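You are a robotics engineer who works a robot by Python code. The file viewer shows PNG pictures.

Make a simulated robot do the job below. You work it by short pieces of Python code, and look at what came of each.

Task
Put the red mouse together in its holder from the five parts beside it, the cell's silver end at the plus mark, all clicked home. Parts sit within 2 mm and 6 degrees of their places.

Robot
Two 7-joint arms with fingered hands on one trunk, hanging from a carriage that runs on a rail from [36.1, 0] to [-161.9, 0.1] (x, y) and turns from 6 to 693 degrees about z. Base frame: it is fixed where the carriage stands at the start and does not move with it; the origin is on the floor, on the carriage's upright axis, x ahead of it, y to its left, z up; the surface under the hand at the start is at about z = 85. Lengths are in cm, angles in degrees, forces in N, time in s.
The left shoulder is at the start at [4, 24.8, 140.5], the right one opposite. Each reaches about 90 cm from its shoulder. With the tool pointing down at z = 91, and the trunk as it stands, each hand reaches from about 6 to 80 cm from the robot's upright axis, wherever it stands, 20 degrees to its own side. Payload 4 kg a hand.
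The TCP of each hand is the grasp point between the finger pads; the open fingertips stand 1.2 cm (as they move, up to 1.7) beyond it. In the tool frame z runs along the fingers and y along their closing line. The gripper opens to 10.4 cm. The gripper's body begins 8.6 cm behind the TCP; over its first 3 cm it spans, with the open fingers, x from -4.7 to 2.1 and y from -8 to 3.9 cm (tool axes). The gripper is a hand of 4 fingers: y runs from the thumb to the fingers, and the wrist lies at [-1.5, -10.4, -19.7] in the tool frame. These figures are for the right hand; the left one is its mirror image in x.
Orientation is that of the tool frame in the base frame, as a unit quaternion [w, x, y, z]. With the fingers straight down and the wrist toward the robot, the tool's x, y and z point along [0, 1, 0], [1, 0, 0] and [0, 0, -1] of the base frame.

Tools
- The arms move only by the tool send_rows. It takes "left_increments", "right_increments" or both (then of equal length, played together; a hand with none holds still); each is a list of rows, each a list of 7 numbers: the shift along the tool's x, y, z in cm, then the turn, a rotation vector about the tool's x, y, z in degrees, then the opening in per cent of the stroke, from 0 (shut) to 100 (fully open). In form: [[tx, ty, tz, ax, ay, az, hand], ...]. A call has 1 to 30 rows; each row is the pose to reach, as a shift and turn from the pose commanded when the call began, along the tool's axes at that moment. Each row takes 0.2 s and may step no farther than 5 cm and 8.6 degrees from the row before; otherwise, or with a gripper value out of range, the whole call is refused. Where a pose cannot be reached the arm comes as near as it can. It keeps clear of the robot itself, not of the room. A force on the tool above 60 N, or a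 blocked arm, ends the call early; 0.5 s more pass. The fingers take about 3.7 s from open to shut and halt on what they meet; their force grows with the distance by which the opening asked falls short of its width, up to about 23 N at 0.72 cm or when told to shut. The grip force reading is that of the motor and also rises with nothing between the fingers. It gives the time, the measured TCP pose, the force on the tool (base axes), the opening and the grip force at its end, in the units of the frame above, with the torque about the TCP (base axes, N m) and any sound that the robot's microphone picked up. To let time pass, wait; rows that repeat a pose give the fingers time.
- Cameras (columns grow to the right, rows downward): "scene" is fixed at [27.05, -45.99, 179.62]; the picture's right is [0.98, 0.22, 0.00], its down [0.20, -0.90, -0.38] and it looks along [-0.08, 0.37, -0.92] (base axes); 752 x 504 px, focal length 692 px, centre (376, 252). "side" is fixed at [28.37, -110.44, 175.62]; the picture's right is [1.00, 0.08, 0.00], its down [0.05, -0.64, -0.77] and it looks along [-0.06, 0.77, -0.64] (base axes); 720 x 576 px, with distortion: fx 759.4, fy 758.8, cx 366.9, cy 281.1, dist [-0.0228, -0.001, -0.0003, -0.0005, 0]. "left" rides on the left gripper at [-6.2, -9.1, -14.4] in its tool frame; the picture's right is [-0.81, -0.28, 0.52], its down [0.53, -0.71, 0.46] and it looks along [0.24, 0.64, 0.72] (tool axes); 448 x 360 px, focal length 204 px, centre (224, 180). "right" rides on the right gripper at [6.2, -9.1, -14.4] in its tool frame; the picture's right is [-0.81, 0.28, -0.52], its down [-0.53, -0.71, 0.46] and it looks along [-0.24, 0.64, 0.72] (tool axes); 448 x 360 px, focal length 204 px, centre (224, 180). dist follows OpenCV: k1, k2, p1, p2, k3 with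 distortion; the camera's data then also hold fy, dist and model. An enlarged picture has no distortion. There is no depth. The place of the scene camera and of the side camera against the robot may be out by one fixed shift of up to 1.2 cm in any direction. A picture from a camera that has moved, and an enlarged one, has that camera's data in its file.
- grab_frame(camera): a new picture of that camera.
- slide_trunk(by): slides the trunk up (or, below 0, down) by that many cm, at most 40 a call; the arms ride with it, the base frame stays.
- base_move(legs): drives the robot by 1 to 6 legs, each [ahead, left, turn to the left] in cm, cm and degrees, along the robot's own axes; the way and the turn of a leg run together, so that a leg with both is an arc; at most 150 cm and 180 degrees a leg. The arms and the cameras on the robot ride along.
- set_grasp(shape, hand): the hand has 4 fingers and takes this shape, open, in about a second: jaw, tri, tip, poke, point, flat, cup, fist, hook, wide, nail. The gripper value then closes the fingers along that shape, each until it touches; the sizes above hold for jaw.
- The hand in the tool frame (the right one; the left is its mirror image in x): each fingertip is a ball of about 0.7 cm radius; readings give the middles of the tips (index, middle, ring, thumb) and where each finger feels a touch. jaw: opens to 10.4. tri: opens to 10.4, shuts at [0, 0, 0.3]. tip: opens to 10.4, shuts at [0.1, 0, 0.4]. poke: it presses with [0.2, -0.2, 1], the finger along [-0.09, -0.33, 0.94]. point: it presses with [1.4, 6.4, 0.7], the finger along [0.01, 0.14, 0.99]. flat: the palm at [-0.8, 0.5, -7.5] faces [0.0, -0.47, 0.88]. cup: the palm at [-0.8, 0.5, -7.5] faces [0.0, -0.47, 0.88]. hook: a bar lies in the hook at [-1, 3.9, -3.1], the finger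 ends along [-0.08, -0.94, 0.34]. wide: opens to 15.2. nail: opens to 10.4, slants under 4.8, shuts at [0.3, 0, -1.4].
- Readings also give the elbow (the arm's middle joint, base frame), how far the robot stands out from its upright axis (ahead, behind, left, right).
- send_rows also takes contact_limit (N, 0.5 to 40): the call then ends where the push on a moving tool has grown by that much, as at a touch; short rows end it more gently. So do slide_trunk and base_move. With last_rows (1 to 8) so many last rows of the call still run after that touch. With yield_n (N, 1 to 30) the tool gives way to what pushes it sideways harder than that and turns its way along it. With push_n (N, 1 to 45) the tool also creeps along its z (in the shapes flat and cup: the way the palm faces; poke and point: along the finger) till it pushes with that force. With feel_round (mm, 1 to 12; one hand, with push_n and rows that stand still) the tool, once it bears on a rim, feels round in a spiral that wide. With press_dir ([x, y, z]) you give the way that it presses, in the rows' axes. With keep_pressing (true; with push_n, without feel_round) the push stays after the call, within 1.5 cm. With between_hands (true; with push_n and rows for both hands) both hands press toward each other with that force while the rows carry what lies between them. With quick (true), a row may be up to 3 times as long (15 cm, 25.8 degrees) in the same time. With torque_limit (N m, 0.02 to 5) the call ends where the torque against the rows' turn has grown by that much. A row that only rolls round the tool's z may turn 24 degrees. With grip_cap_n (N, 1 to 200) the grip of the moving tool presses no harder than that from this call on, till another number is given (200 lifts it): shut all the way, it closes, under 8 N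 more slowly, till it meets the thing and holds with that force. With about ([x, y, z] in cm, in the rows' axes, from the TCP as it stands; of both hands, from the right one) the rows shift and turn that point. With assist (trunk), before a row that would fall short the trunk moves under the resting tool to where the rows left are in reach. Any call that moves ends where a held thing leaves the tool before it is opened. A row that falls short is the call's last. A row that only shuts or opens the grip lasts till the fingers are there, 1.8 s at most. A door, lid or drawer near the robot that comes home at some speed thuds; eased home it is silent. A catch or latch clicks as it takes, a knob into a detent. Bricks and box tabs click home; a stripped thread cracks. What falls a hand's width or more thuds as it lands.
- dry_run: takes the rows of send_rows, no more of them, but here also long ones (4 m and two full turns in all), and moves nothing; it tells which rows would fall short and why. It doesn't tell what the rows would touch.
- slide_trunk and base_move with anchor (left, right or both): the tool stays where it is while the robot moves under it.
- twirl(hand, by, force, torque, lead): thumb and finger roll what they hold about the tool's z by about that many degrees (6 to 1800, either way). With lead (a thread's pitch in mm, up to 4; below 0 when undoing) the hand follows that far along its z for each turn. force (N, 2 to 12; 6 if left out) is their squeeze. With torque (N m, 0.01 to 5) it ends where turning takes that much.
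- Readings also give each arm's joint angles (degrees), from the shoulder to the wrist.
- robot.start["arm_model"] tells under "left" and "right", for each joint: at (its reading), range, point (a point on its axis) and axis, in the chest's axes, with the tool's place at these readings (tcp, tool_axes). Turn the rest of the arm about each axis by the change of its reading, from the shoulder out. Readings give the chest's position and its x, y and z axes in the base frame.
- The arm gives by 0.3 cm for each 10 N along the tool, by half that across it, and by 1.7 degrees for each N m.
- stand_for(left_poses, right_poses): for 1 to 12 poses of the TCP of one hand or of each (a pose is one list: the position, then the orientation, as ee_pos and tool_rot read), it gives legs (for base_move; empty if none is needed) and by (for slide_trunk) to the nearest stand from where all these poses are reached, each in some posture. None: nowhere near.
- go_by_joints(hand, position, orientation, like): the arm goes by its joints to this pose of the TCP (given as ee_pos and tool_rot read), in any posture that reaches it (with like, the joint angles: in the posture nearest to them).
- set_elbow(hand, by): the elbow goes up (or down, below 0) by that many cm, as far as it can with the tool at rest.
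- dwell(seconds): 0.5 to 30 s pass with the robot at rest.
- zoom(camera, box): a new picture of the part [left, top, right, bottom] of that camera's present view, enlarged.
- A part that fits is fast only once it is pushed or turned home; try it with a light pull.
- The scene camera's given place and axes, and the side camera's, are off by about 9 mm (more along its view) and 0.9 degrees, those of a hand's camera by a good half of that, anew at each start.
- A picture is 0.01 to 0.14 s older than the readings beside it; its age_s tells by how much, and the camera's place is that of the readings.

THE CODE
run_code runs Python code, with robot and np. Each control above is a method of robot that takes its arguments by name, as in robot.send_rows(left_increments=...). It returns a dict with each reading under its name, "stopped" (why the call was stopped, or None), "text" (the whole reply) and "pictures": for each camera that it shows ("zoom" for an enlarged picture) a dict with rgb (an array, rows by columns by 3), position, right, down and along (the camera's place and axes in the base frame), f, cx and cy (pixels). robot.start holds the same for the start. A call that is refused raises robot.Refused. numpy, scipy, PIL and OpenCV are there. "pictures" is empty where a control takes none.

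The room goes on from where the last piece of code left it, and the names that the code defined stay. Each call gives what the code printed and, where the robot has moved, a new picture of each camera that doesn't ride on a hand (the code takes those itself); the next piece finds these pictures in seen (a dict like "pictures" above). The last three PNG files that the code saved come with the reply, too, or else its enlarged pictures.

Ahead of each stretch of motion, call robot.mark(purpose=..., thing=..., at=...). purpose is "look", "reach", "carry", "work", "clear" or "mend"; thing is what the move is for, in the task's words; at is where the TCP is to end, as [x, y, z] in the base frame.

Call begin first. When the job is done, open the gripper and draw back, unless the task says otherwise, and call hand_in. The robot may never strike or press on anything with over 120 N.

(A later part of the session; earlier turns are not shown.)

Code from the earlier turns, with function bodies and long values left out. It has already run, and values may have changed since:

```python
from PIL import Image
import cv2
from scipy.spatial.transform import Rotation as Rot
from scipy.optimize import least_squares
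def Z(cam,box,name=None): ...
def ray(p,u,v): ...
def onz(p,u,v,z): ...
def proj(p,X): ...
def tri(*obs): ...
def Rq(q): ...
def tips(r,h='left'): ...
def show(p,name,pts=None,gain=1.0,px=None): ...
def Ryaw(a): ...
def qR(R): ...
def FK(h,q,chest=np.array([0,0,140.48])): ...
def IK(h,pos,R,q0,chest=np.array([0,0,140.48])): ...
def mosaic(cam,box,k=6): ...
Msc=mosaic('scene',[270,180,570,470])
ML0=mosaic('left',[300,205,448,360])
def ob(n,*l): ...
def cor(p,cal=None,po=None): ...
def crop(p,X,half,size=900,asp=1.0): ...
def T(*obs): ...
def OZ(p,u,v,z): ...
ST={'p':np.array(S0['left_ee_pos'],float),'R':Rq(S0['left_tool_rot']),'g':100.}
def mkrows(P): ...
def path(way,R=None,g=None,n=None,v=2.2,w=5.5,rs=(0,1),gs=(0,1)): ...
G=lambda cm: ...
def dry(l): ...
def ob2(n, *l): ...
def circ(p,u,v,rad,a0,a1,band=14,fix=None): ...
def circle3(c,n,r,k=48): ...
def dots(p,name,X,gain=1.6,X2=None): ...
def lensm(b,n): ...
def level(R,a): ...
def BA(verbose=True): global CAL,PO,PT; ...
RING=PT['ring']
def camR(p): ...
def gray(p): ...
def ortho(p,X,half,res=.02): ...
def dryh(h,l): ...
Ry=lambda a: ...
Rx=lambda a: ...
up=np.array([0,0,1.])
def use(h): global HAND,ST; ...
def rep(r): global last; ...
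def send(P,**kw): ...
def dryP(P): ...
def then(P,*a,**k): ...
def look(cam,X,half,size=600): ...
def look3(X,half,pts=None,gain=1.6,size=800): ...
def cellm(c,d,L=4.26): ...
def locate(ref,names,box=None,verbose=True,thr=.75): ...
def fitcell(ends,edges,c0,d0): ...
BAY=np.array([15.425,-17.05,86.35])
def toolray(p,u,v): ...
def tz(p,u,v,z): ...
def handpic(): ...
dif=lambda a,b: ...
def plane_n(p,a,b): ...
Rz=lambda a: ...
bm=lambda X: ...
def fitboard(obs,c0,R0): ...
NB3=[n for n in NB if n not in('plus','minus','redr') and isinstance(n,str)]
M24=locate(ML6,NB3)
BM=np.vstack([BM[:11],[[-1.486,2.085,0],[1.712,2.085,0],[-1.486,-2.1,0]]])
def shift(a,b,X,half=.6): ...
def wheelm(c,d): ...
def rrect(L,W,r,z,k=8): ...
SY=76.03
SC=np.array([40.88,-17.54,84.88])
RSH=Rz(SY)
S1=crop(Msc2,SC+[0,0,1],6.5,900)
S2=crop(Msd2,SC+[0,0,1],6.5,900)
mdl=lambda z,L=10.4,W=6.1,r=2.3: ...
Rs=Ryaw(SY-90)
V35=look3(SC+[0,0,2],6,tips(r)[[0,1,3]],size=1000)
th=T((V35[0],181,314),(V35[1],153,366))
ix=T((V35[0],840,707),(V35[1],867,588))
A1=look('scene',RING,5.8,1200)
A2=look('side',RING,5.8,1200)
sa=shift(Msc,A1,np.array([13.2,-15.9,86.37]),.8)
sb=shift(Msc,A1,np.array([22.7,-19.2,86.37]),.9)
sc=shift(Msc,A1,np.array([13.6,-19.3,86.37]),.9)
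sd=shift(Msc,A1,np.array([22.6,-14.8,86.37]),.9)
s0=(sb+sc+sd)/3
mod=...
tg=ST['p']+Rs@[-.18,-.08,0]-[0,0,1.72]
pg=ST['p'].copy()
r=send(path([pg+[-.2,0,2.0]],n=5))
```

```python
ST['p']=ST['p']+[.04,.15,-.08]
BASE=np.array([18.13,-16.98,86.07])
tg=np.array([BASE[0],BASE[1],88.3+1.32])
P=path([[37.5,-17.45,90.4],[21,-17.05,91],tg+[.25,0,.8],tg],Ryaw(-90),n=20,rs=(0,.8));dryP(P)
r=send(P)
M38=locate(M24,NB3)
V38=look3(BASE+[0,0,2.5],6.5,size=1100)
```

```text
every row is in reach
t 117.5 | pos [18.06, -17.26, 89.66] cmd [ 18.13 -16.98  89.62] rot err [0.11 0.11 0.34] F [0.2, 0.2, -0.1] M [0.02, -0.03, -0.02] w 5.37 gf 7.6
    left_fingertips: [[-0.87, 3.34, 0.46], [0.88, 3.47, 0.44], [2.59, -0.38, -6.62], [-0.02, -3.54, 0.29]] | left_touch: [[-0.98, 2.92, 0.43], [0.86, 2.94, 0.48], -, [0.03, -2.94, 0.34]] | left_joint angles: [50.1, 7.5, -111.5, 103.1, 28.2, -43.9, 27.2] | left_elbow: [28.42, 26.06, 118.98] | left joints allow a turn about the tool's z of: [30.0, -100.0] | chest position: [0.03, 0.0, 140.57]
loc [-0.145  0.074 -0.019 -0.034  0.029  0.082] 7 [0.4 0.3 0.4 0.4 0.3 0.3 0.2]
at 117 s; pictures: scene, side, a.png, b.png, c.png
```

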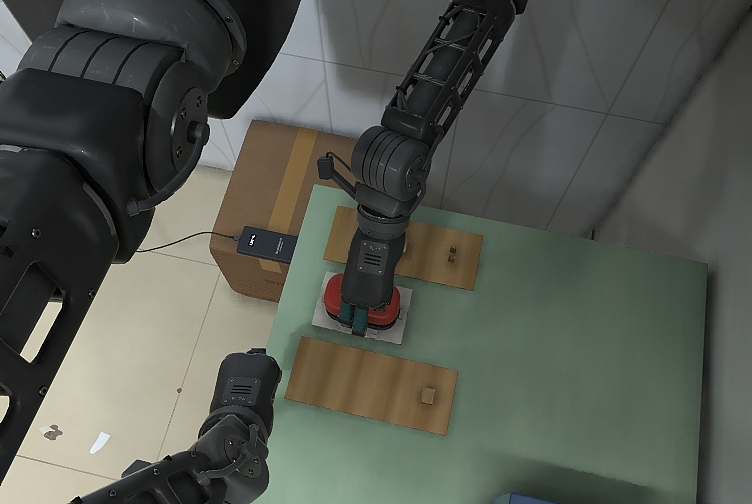

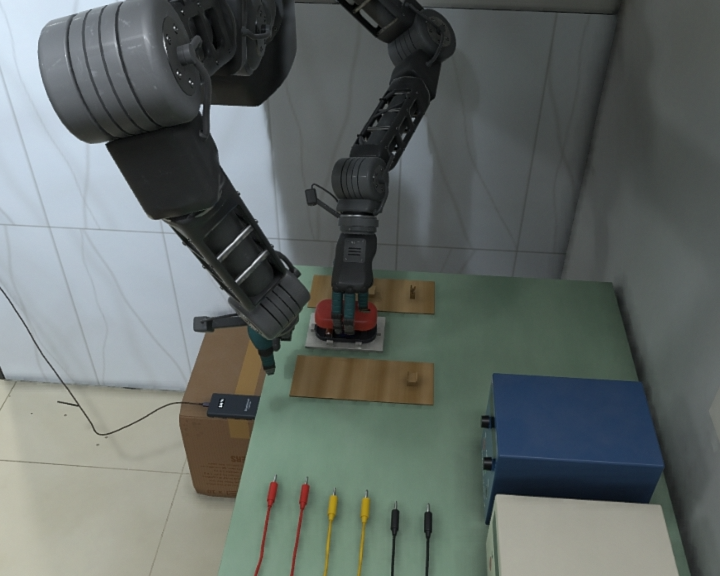

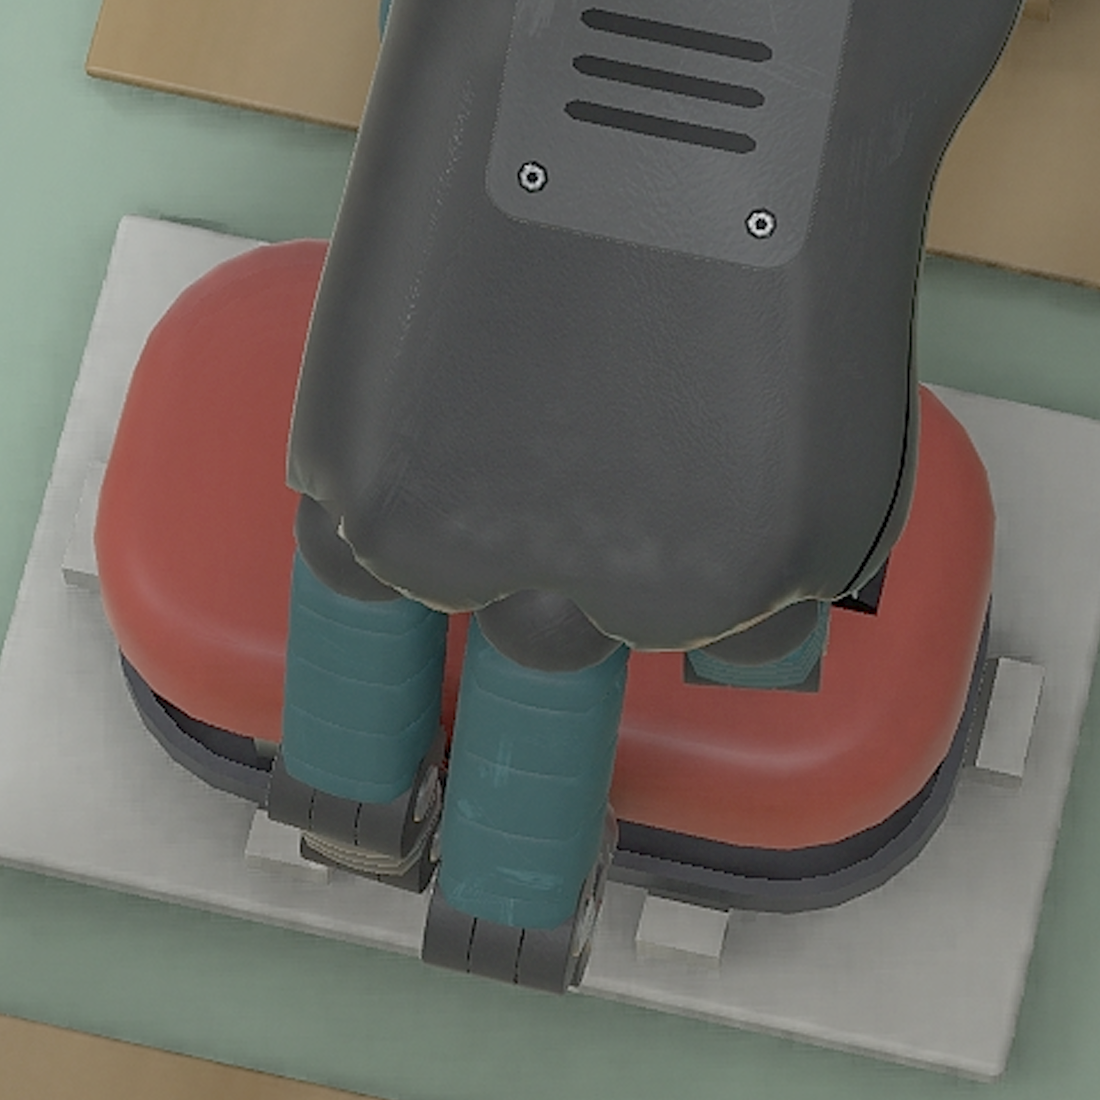

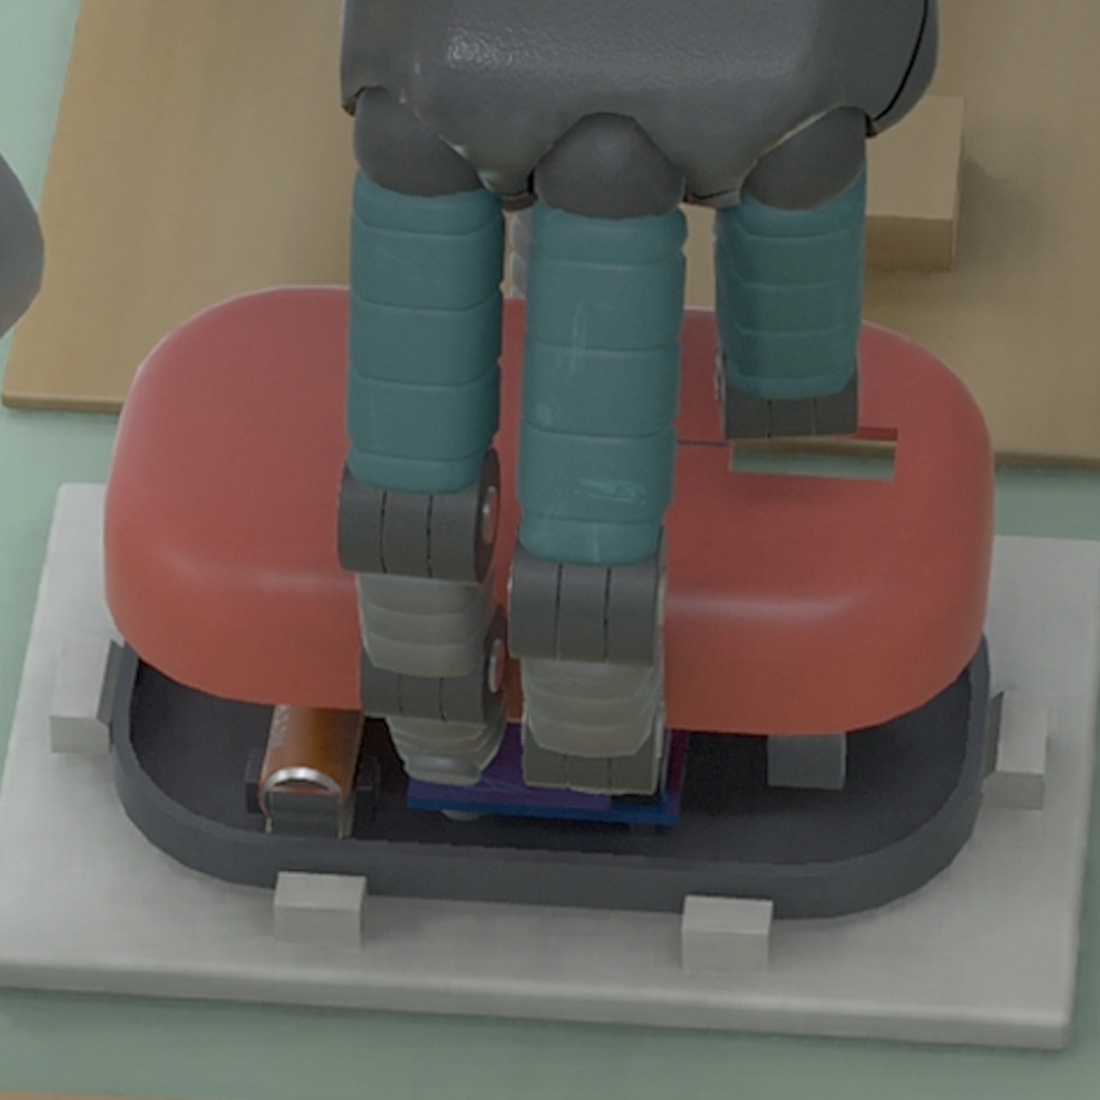

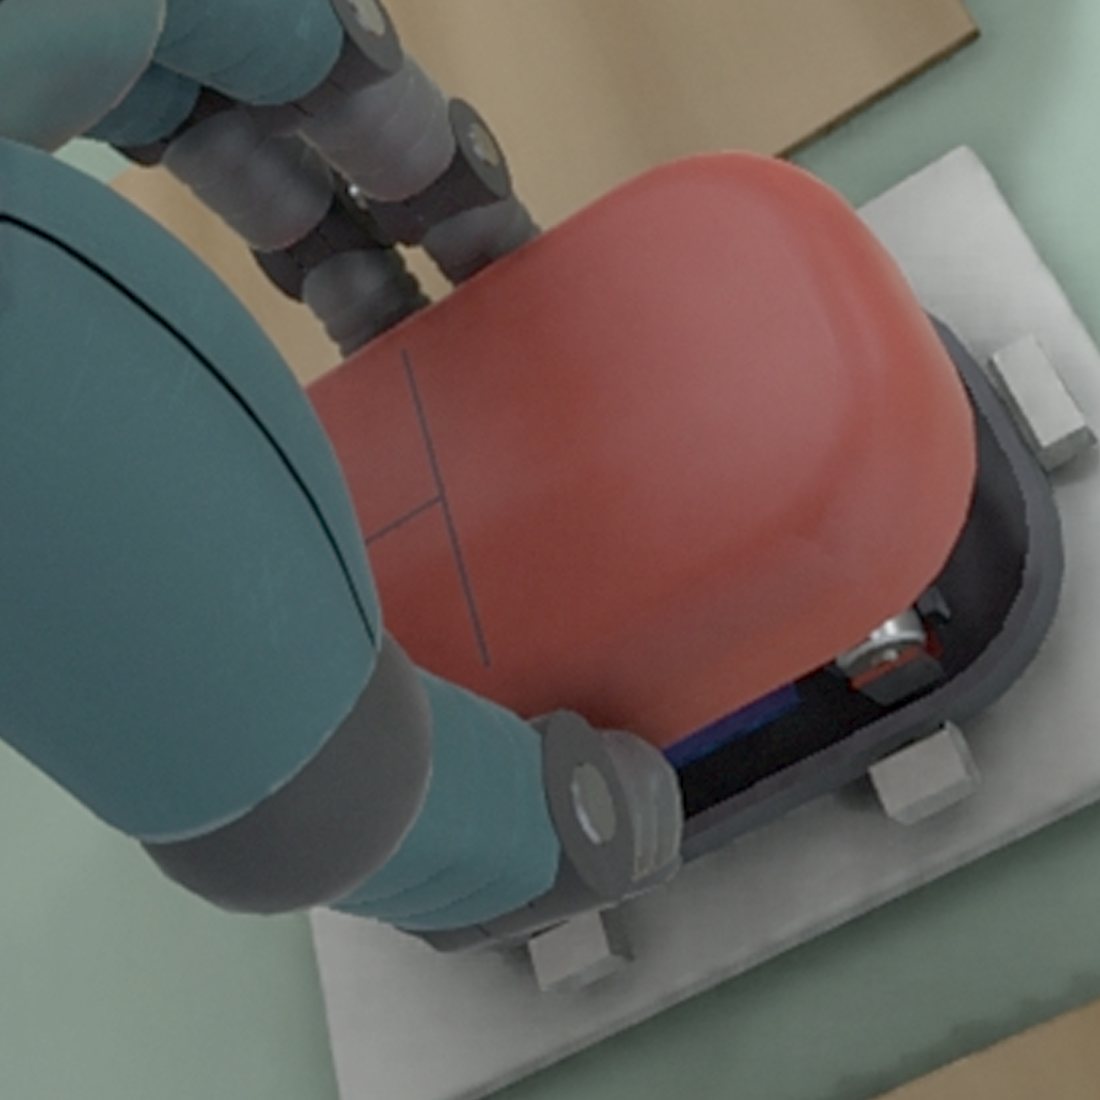

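```python
from scipy.spatial import ConvexHull
def redge(p):
    a=cv2.GaussianBlur(cv2.cvtColor(p['rgb'],cv2.COLOR_RGB2LAB)[...,1].astype(np.float32),(0,0),1)
    hi=np.median(a[a>148]);m=(a>(hi+126)/2).astype(np.uint8);m=cv2.morphologyEx(m,cv2.MORPH_OPEN,np.ones((9,9),np.uint8))
    cs=[c[:,0] for c in cv2.findContours(m,cv2.RETR_EXTERNAL,cv2.CHAIN_APPROX_NONE)[0] if cv2.contourArea(c)>8000]
    return np.vstack(cs)[::4].astype(float)+.5
def shellm(g):
    L,W,r,zb,zw,rf=g
    return np.vstack([rrect(L,W,r,zb)[:32]]+[rrect(L-2*rf*(1-np.cos(a)),W-2*rf*(1-np.cos(a)),r-rf*(1-np.cos(a)),zw+(2.14-zw)*np.sin(a))[:32] for a in np.radians(np.linspace(0,90,7))])
def sdist(q,X,E):
    h=ConvexHull(proj(q,X)).equations;return (E@h[:,:2].T+h[:,2]).max(1)+.5
g=np.array([10.4,5.9,2.3,.3,1.2,.9]);vs=[(cor(p),redge(p)) for p in(S1,S2,ML0)]
for th in(12,4):
    vs2=[(q,E[np.abs(sdist(q,SC+shellm(g)@RSH.T,E))<th]) for q,E in vs]
    s=least_squares(lambda x:np.concatenate([sdist(q,SC+RSH@[x[6],x[7],0]+shellm(x[:6])@Rz(SY+x[8]).T,E) for q,E in vs2]),np.r_[g,0,0,0],loss='soft_l1');g=s.x[:6]
print(s.x,np.std(s.fun));GS=g
SC2=SC+RSH@[s.x[6],s.x[7],0];RSH2=Rz(SY+s.x[8])
SM={n:RSH2.T@(PT[n]-SC2) for n in ['shT','shL','shR','sl1','sl2','sl3']};SM['sl4']=SM['sl3']+SM['sl2']-SM['sl1'];print(SM)
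def fitshell(V,feats,c0,R0):
    vs=[(cor(p),redge(p)) for p in V];Xm=shellm(GS);x=np.r_[c0,0,0,0];RR=lambda x:Rot.from_rotvec(x[3:]).as_matrix()@R0
    ff=lambda x:np.concatenate([(proj(cor(p),x[:3]+RR(x)@SM[n])-uv)*3 for p,n,uv in feats]) if feats else np.zeros(0)
    if len(feats)>3: x=least_squares(ff,x).x
    for th in(12,5,3):
        vs2=[(q,E[np.abs(sdist(q,x[:3]+Xm@RR(x).T,E))<th]) for q,E in vs]
        s=least_squares(lambda x:np.concatenate([sdist(q,x[:3]+Xm@RR(x).T,E) for q,E in vs2]+[ff(x)]),x,loss='soft_l1');x=s.x
    print('rms',np.std(s.fun),[len(E) for q,E in vs2],(ff(x)/3).round(1));return x[:3],RR(x)
sc_,sd_,hh=V38
c38,R38=fitshell(V38,[(hh,'shT',(442,497)),(hh,'shR',(404,351)),(hh,'shL',(487,666)),(sc_,'sl2',(877,615)),(sd_,'sl2',(894,480)),(sd_,'sl1',(898,428)),(sd_,'sl4',(729,470))],BASE+[0,0,2.2],np.eye(3))
print(c38,np.degrees(Rot.from_matrix(R38).as_rotvec()))
rim=np.array([18.13,-16.98,86.37])+rrect(GS[0],GS[1],GS[2],0)
dots(sc_,'a.png',c38+rrect(*GS[:4])@R38.T,X2=rim);dots(sd_,'b.png',c38+rrect(*GS[:4])@R38.T,X2=rim);Image.fromarray(dots(A1,None,None,X2=rim)[220:980]).save('c.png')
```

```text
[10.288  5.791  2.169  0.336  1.237  0.723 -0.038  0.011 -0.199] 0.9829451795268164
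{'shT': array([0.251, 0.002, 2.136]), 'shL': array([0.221, 2.106, 2.138]), 'shR': array([ 0.236, -2.099,  2.14 ]), 'sl1': array([4.091, 0.456, 2.113]), 'sl2': array([ 4.09 , -0.443,  2.138]), 'sl3': array([2.191, 0.445, 2.108]), 'sl4': array([ 2.19 , -0.455,  2.134])}
rms 1.875798201695861 [284, 249, 175] [-2.3 -2.6 -1.7 -2.8 -0.4 -3.3  1.5  5.4 -2.1  3.9 -0.4  5.6  0.2  5.3]
[ 18.11  -17.117  88.349] [ 0.526  0.188 -0.023]
at 117 s; pictures: a.png, b.png, c.png
```

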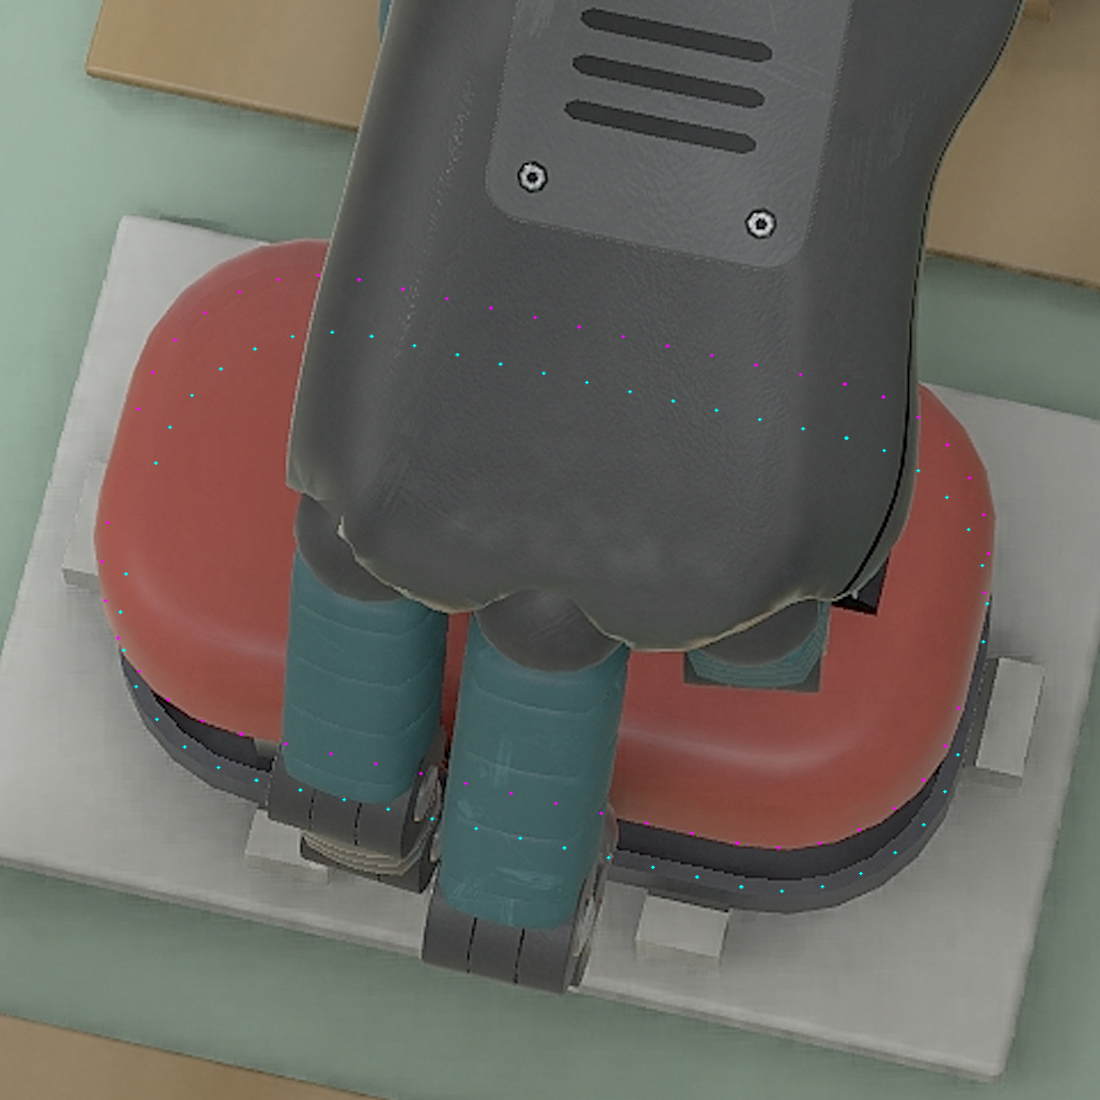

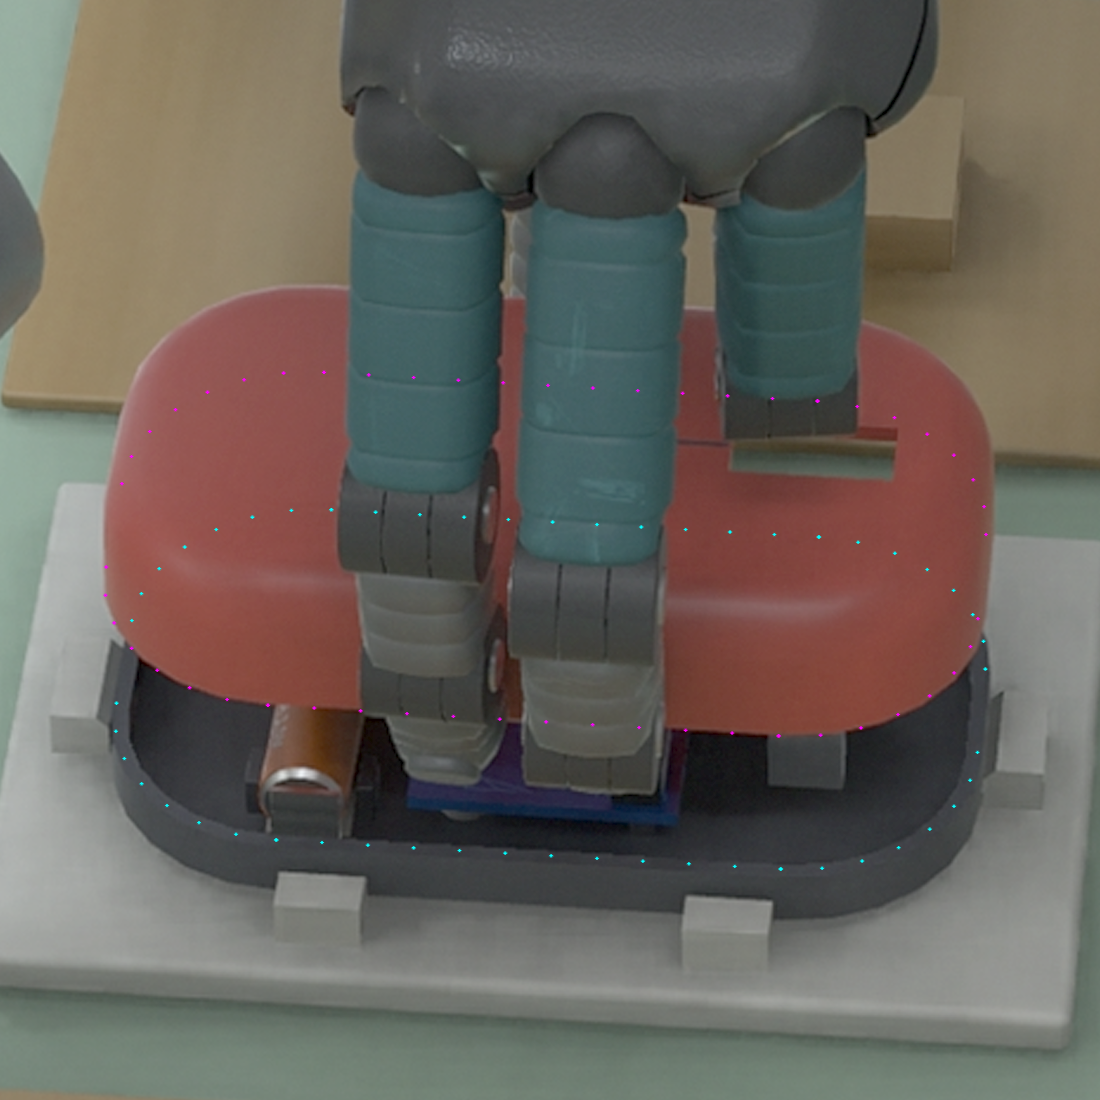

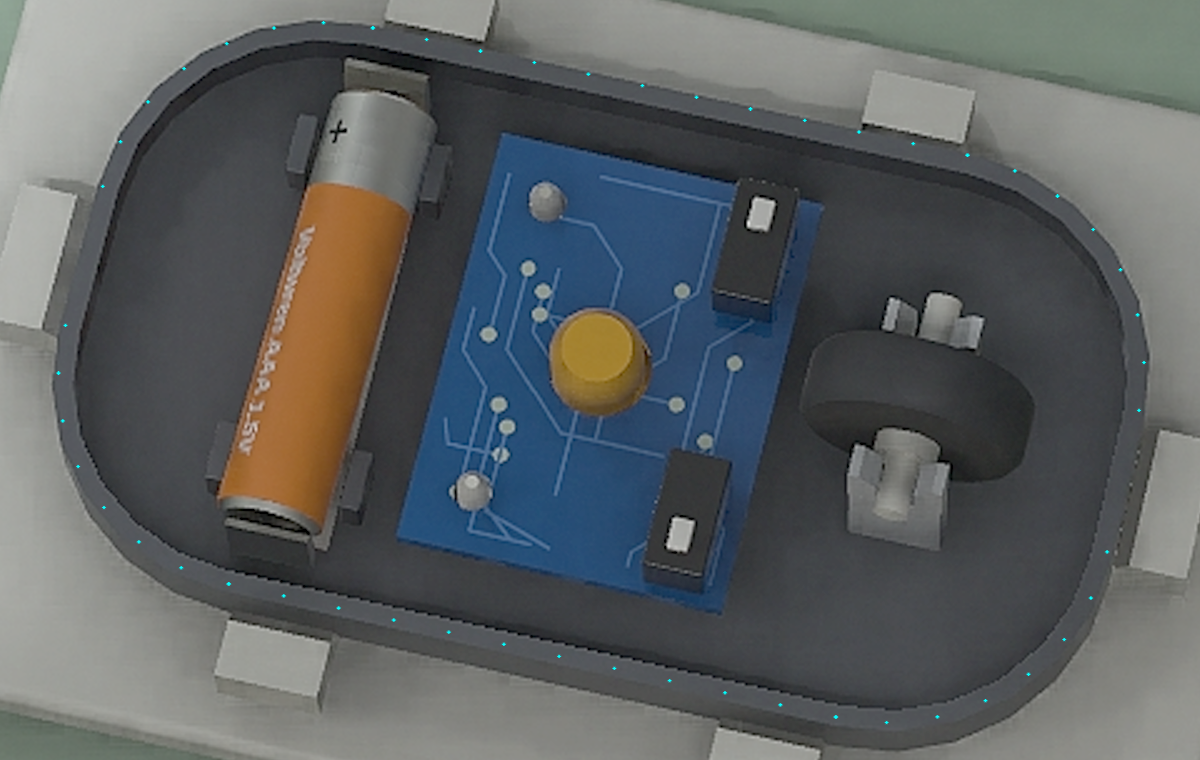

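```python
ft38=[(hh,'shT',(442,497)),(hh,'shR',(404,351)),(hh,'shL',(487,666)),(sc_,'sl2',(877,615)),(sd_,'sl2',(894,480)),(sd_,'sl1',(898,428)),(sd_,'sl4',(729,470))]
SM={n:RSH.T@(PT[n]-SC) for n in ['shT','shL','shR','sl1','sl2','sl3']};SM['sl4']=SM['sl3']+SM['sl2']-SM['sl1']
RV=lambda x:Rot.from_rotvec(x).as_matrix()
ff=lambda x:np.concatenate([(proj(cor(p),x[:3]+RV(x[3:6])@SM[n])-uv) for p,n,uv in ft38])
s=least_squares(ff,np.r_[c38,0,0,0]);print('features only',s.x[:3],np.degrees(s.x[3:]),s.fun.round(1));xf=s.x
va=[(cor(p),redge(p)) for p in(S1,S2,ML0)];vb=[(cor(p),redge(p)) for p in V38]
va=[(q,E[np.abs(sdist(q,SC2+shellm(GS)@RSH2.T,E))<5]) for q,E in va];vb=[(q,E[np.abs(sdist(q,c38+shellm(GS)@R38.T,E))<5]) for q,E in vb]
s=least_squares(lambda x:np.concatenate([sdist(q,SC+shellm(x[6:])@RSH.T,E) for q,E in va]+[sdist(q,x[:3]+shellm(x[6:])@RV(x[3:6]).T,E) for q,E in vb]+[np.tile(ff(x),12)]),np.r_[xf,GS],loss='soft_l1')
print('joint',s.x[:3],np.degrees(s.x[3:6]),s.x[6:],np.std(s.fun),ff(s.x).round(1));GS=s.x[6:];c38=s.x[:3];R38=RV(s.x[3:6])
BASE=np.array([18.14,-16.975,86.05]);d=BASE-c38;assert np.abs(d[:2]).max()<.25
o,R=camR(M38);scam=R.T@(c38-o);sRcam=R.T@R38
r=send(path([ST['p']+[d[0],d[1],-.5],ST['p']+[d[0],d[1],86.62-c38[2]]],n=6),contact_limit=3)
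M39=locate(M38,NB3)
V39=look3(BASE+[0,0,1.2],6.5,size=1100)
o,R=camR(M39);print(o+R@scam,np.degrees(Rot.from_matrix(R@sRcam).as_rotvec()))
c39,R39=fitshell(V39,[],o+R@scam,R@sRcam);print(c39,np.degrees(Rot.from_matrix(R39).as_rotvec()))
```

```text
features only [ 18.152 -17.061  88.359] [ 0.942 -0.145  0.171] [-1.2  0.5 -0.1  0.3  0.1  0.1  1.8  0.4 -2.4 -1.  -0.8  0.3 -0.1  1.1]
joint [ 18.118 -17.104  88.382] [0.092 0.341 0.148] [10.311  5.814  2.146  0.287  1.125  0.785] 1.6536493790035887 [-1.4 -1.7 -1.7 -2.9  1.5 -1.3  0.1  1.3 -3.9 -0.1 -2.2  2.1 -1.6  1. ]
t 119.0 | pos [18.14, -16.98, 88.02] cmd [ 18.15 -16.85  87.86] rot err [0.11 0.11 0.34] F [0.7, 0.8, -0.3] M [-0.01, -0.01, -0.03] w 5.37 gf 8.2
    left_fingertips: [[-0.87, 3.34, 0.46], [0.88, 3.47, 0.44], [2.59, -0.38, -6.62], [-0.02, -3.54, 0.29]] | left_touch: [[-0.94, 2.89, 0.46], [0.91, 3.02, 0.4], -, [0.03, -2.92, 0.28]] | left_joint angles: [48.7, 7.3, -112.1, 100.4, 27.2, -41.9, 26.5] | left_elbow: [27.81, 25.88, 118.0] | left joints allow a turn about the tool's z of: [30.0, -100.0] | chest position: [0.03, 0.0, 140.57]
loc [-0.097 -0.027  0.024 -0.018  0.002  0.04 ] 7 [0.6 0.9 0.3 0.9 0.6 0.3 0.2]
[ 18.114 -17.034  86.649] [0.115 0.341 0.071]
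rms 1.2505021007331099 [336, 349, 271] []
[ 18.103 -17.027  86.637] [-0.153  0.045 -0.237]
at 119 s; pictures: scene, side, a.png, b.png, c.png
```

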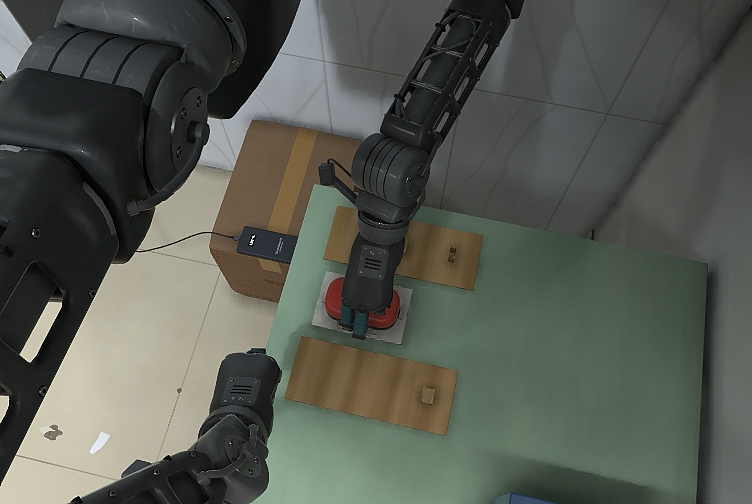

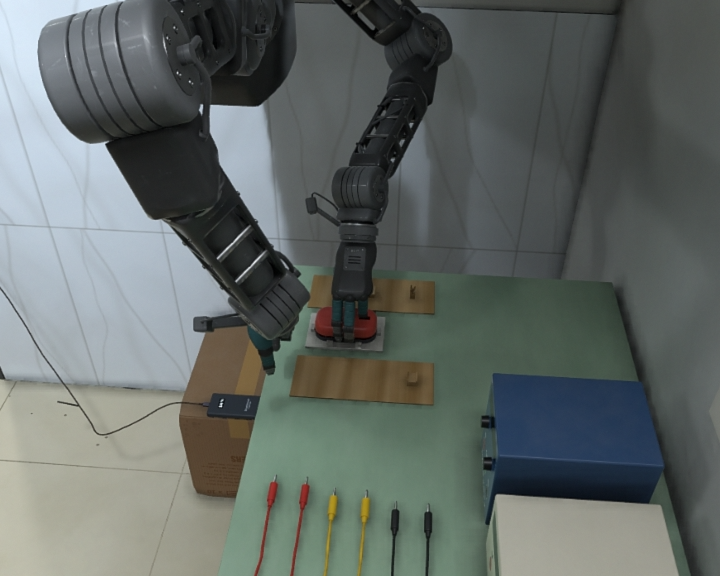

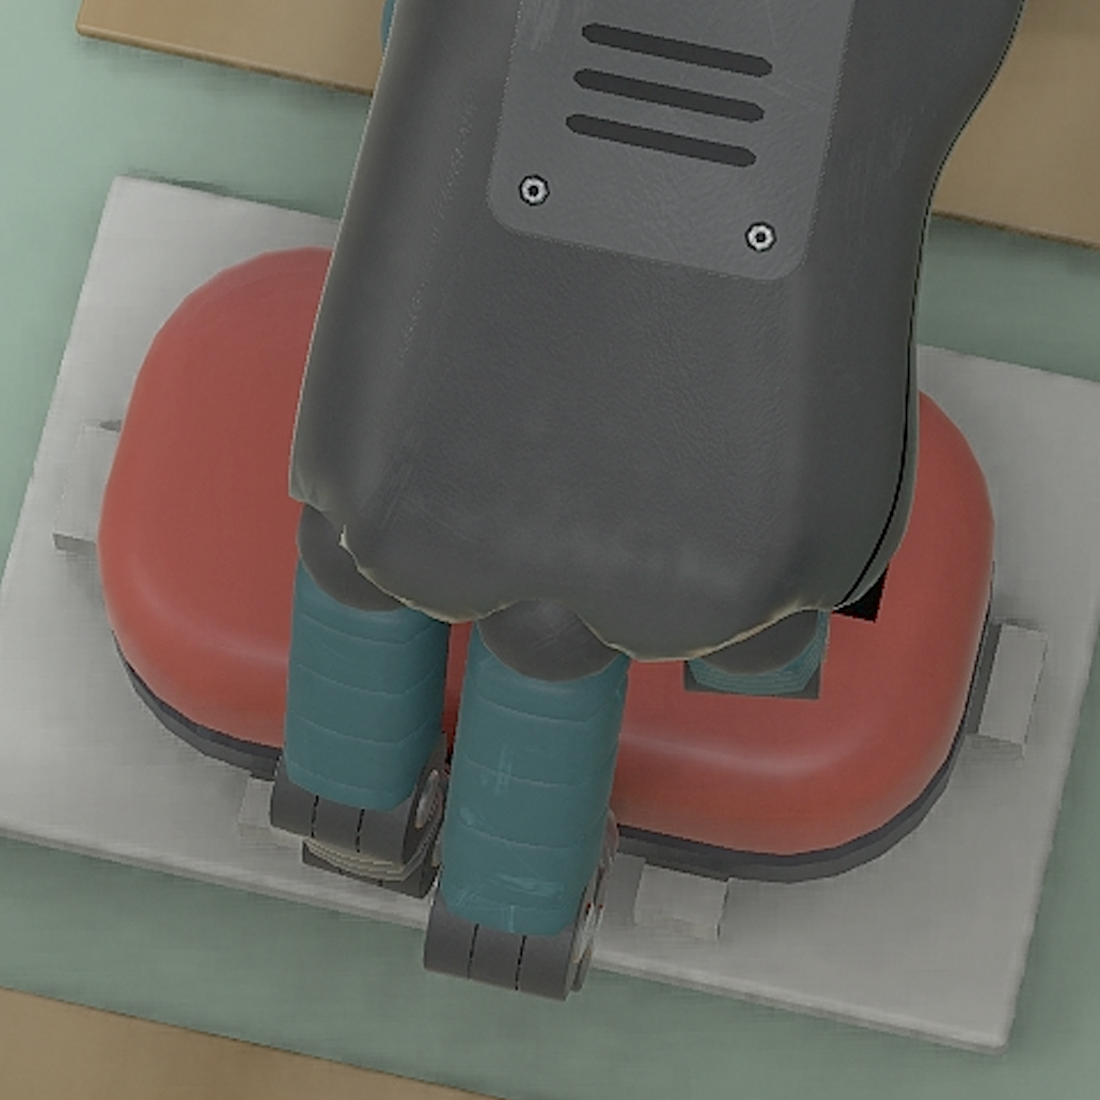

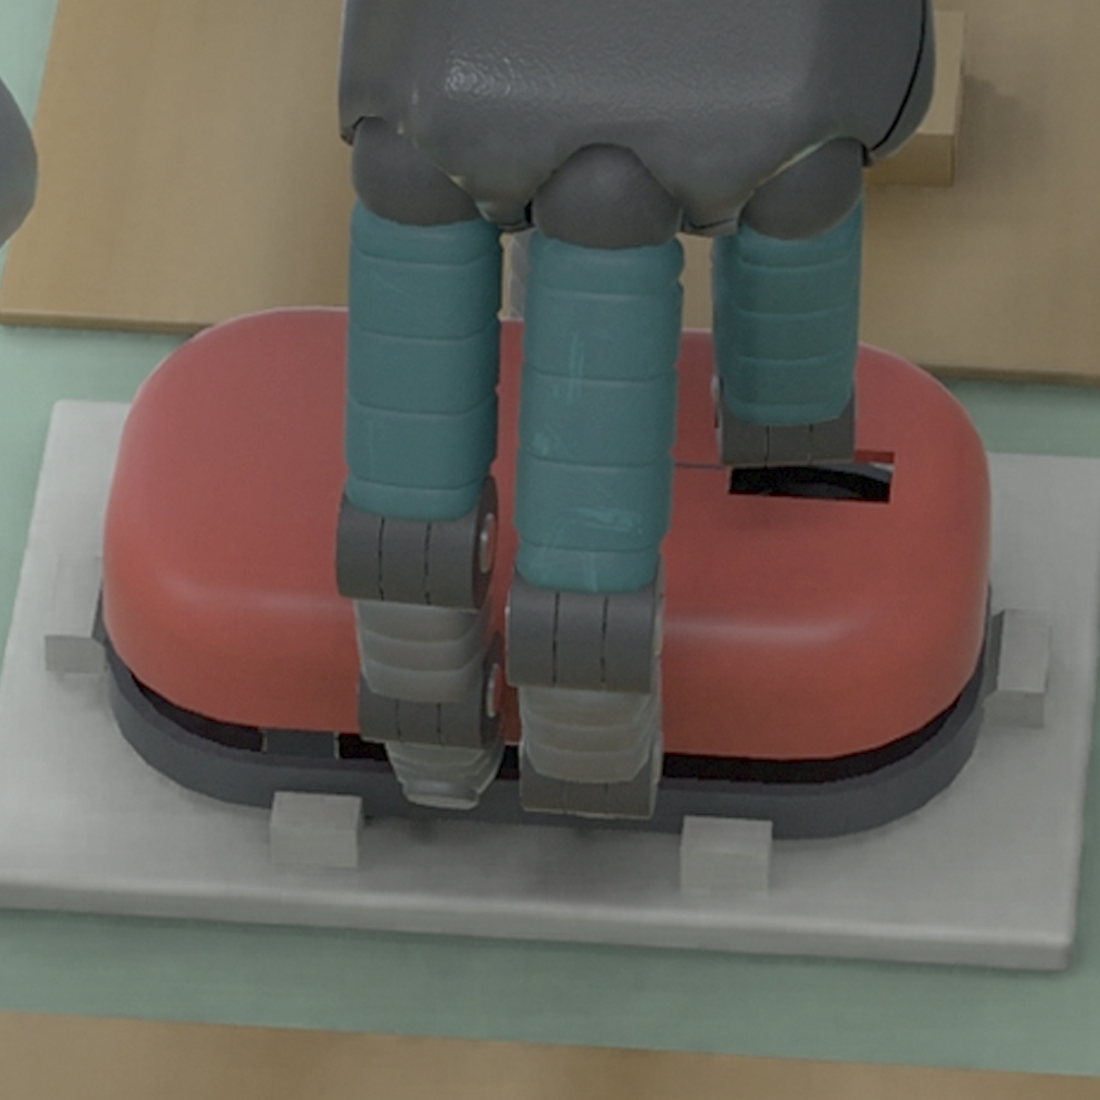

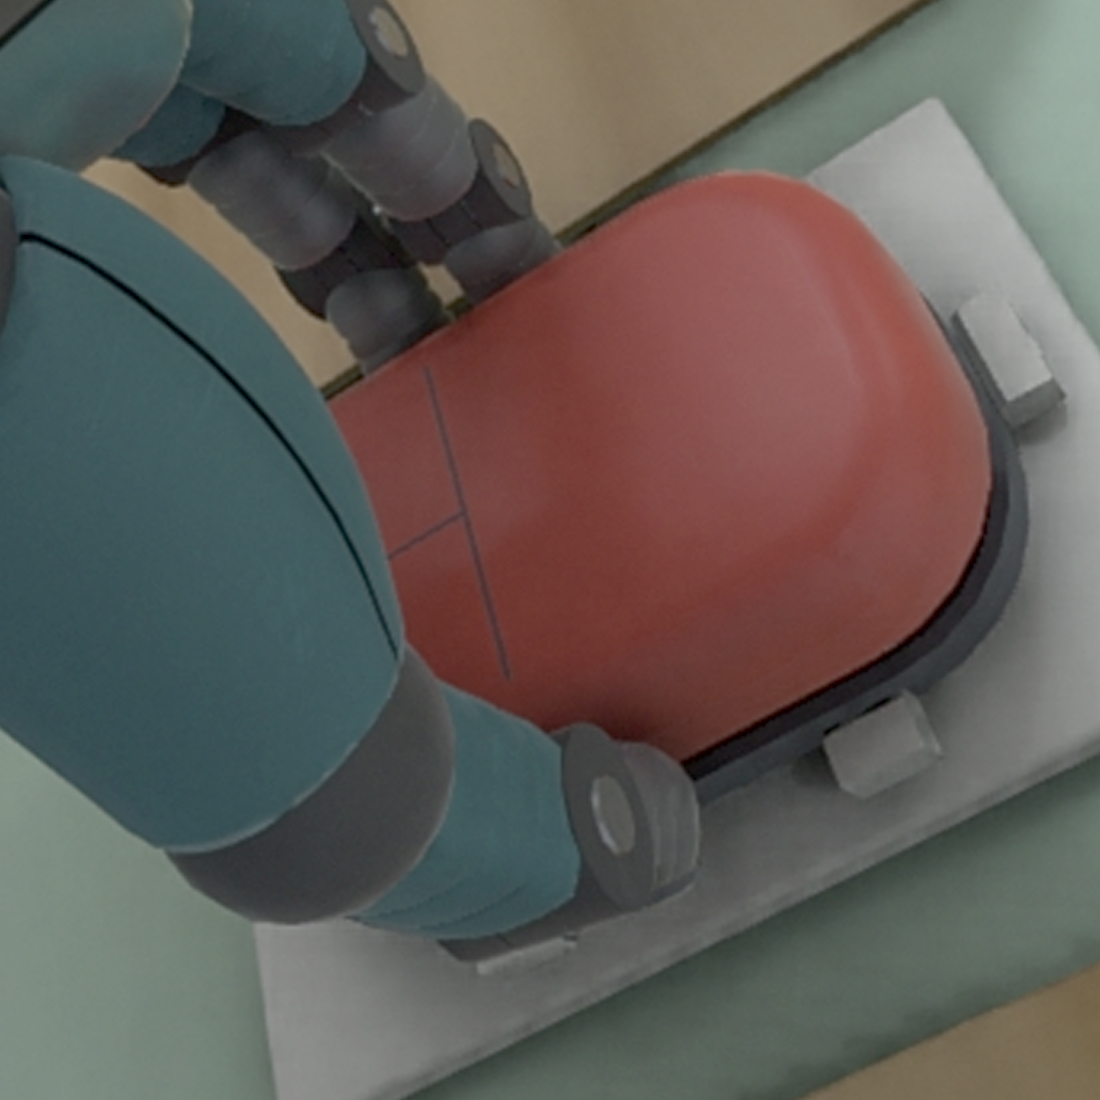

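```python
robot.mark(purpose='work',thing='red shell',at=[18.15,-16.95,87.35])
p0=ST['p']+[.03,.04,0];R=ST['R']
r=send([(p0-[0,0,d],R,0) for d in(.1,.22,.34,.46,.58,.7,.82,.94)],contact_limit=7)
M40=locate(M38,NB3)
V40=look3(BASE+[0,0,1.2],6.5,size=1100)
o,R=camR(M40);print(o+R@scam,np.degrees(Rot.from_matrix(R@sRcam).as_rotvec()))
c40,R40=fitshell(V40,[],o+R@scam,R@sRcam);print(c40,np.degrees(Rot.from_matrix(R40).as_rotvec()))
```

```text
t 120.9 | pos [18.06, -16.94, 87.2] cmd [ 18.18 -16.81  86.92] rot err [-0.    0.23  0.34] F [0.6, 1.9, 5.8] M [0.05, -0.01, 0.01] w 5.37 gf 7.5
    left_fingertips: [[-0.87, 3.34, 0.46], [0.88, 3.47, 0.44], [2.59, -0.38, -6.62], [-0.02, -3.54, 0.29]] | left_touch: [[-0.88, 2.88, 0.36], [0.97, 2.91, 0.47], -, [-0.01, -2.88, 0.35]] | left_joint angles: [48.0, 7.2, -112.3, 99.2, 26.9, -40.9, 26.2] | left_elbow: [27.41, 26.47, 118.01] | left joints allow a turn about the tool's z of: [20.0, -100.0] | chest position: [0.04, 0.0, 140.58] | heard: snap
loc [-0.104  0.04   0.037 -0.029  0.005  0.102] 7 [0.8 0.9 0.7 1.4 0.4 0.  0.3]
[ 18.129 -17.028  85.945] [0.071 0.373 0.07 ]
rms 1.1715575508466984 [330, 347, 278] []
[ 18.138 -17.02   86.008] [-0.101 -0.027 -0.32 ]
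at 121 s; pictures: scene, side, a.png, b.png, c.png
```

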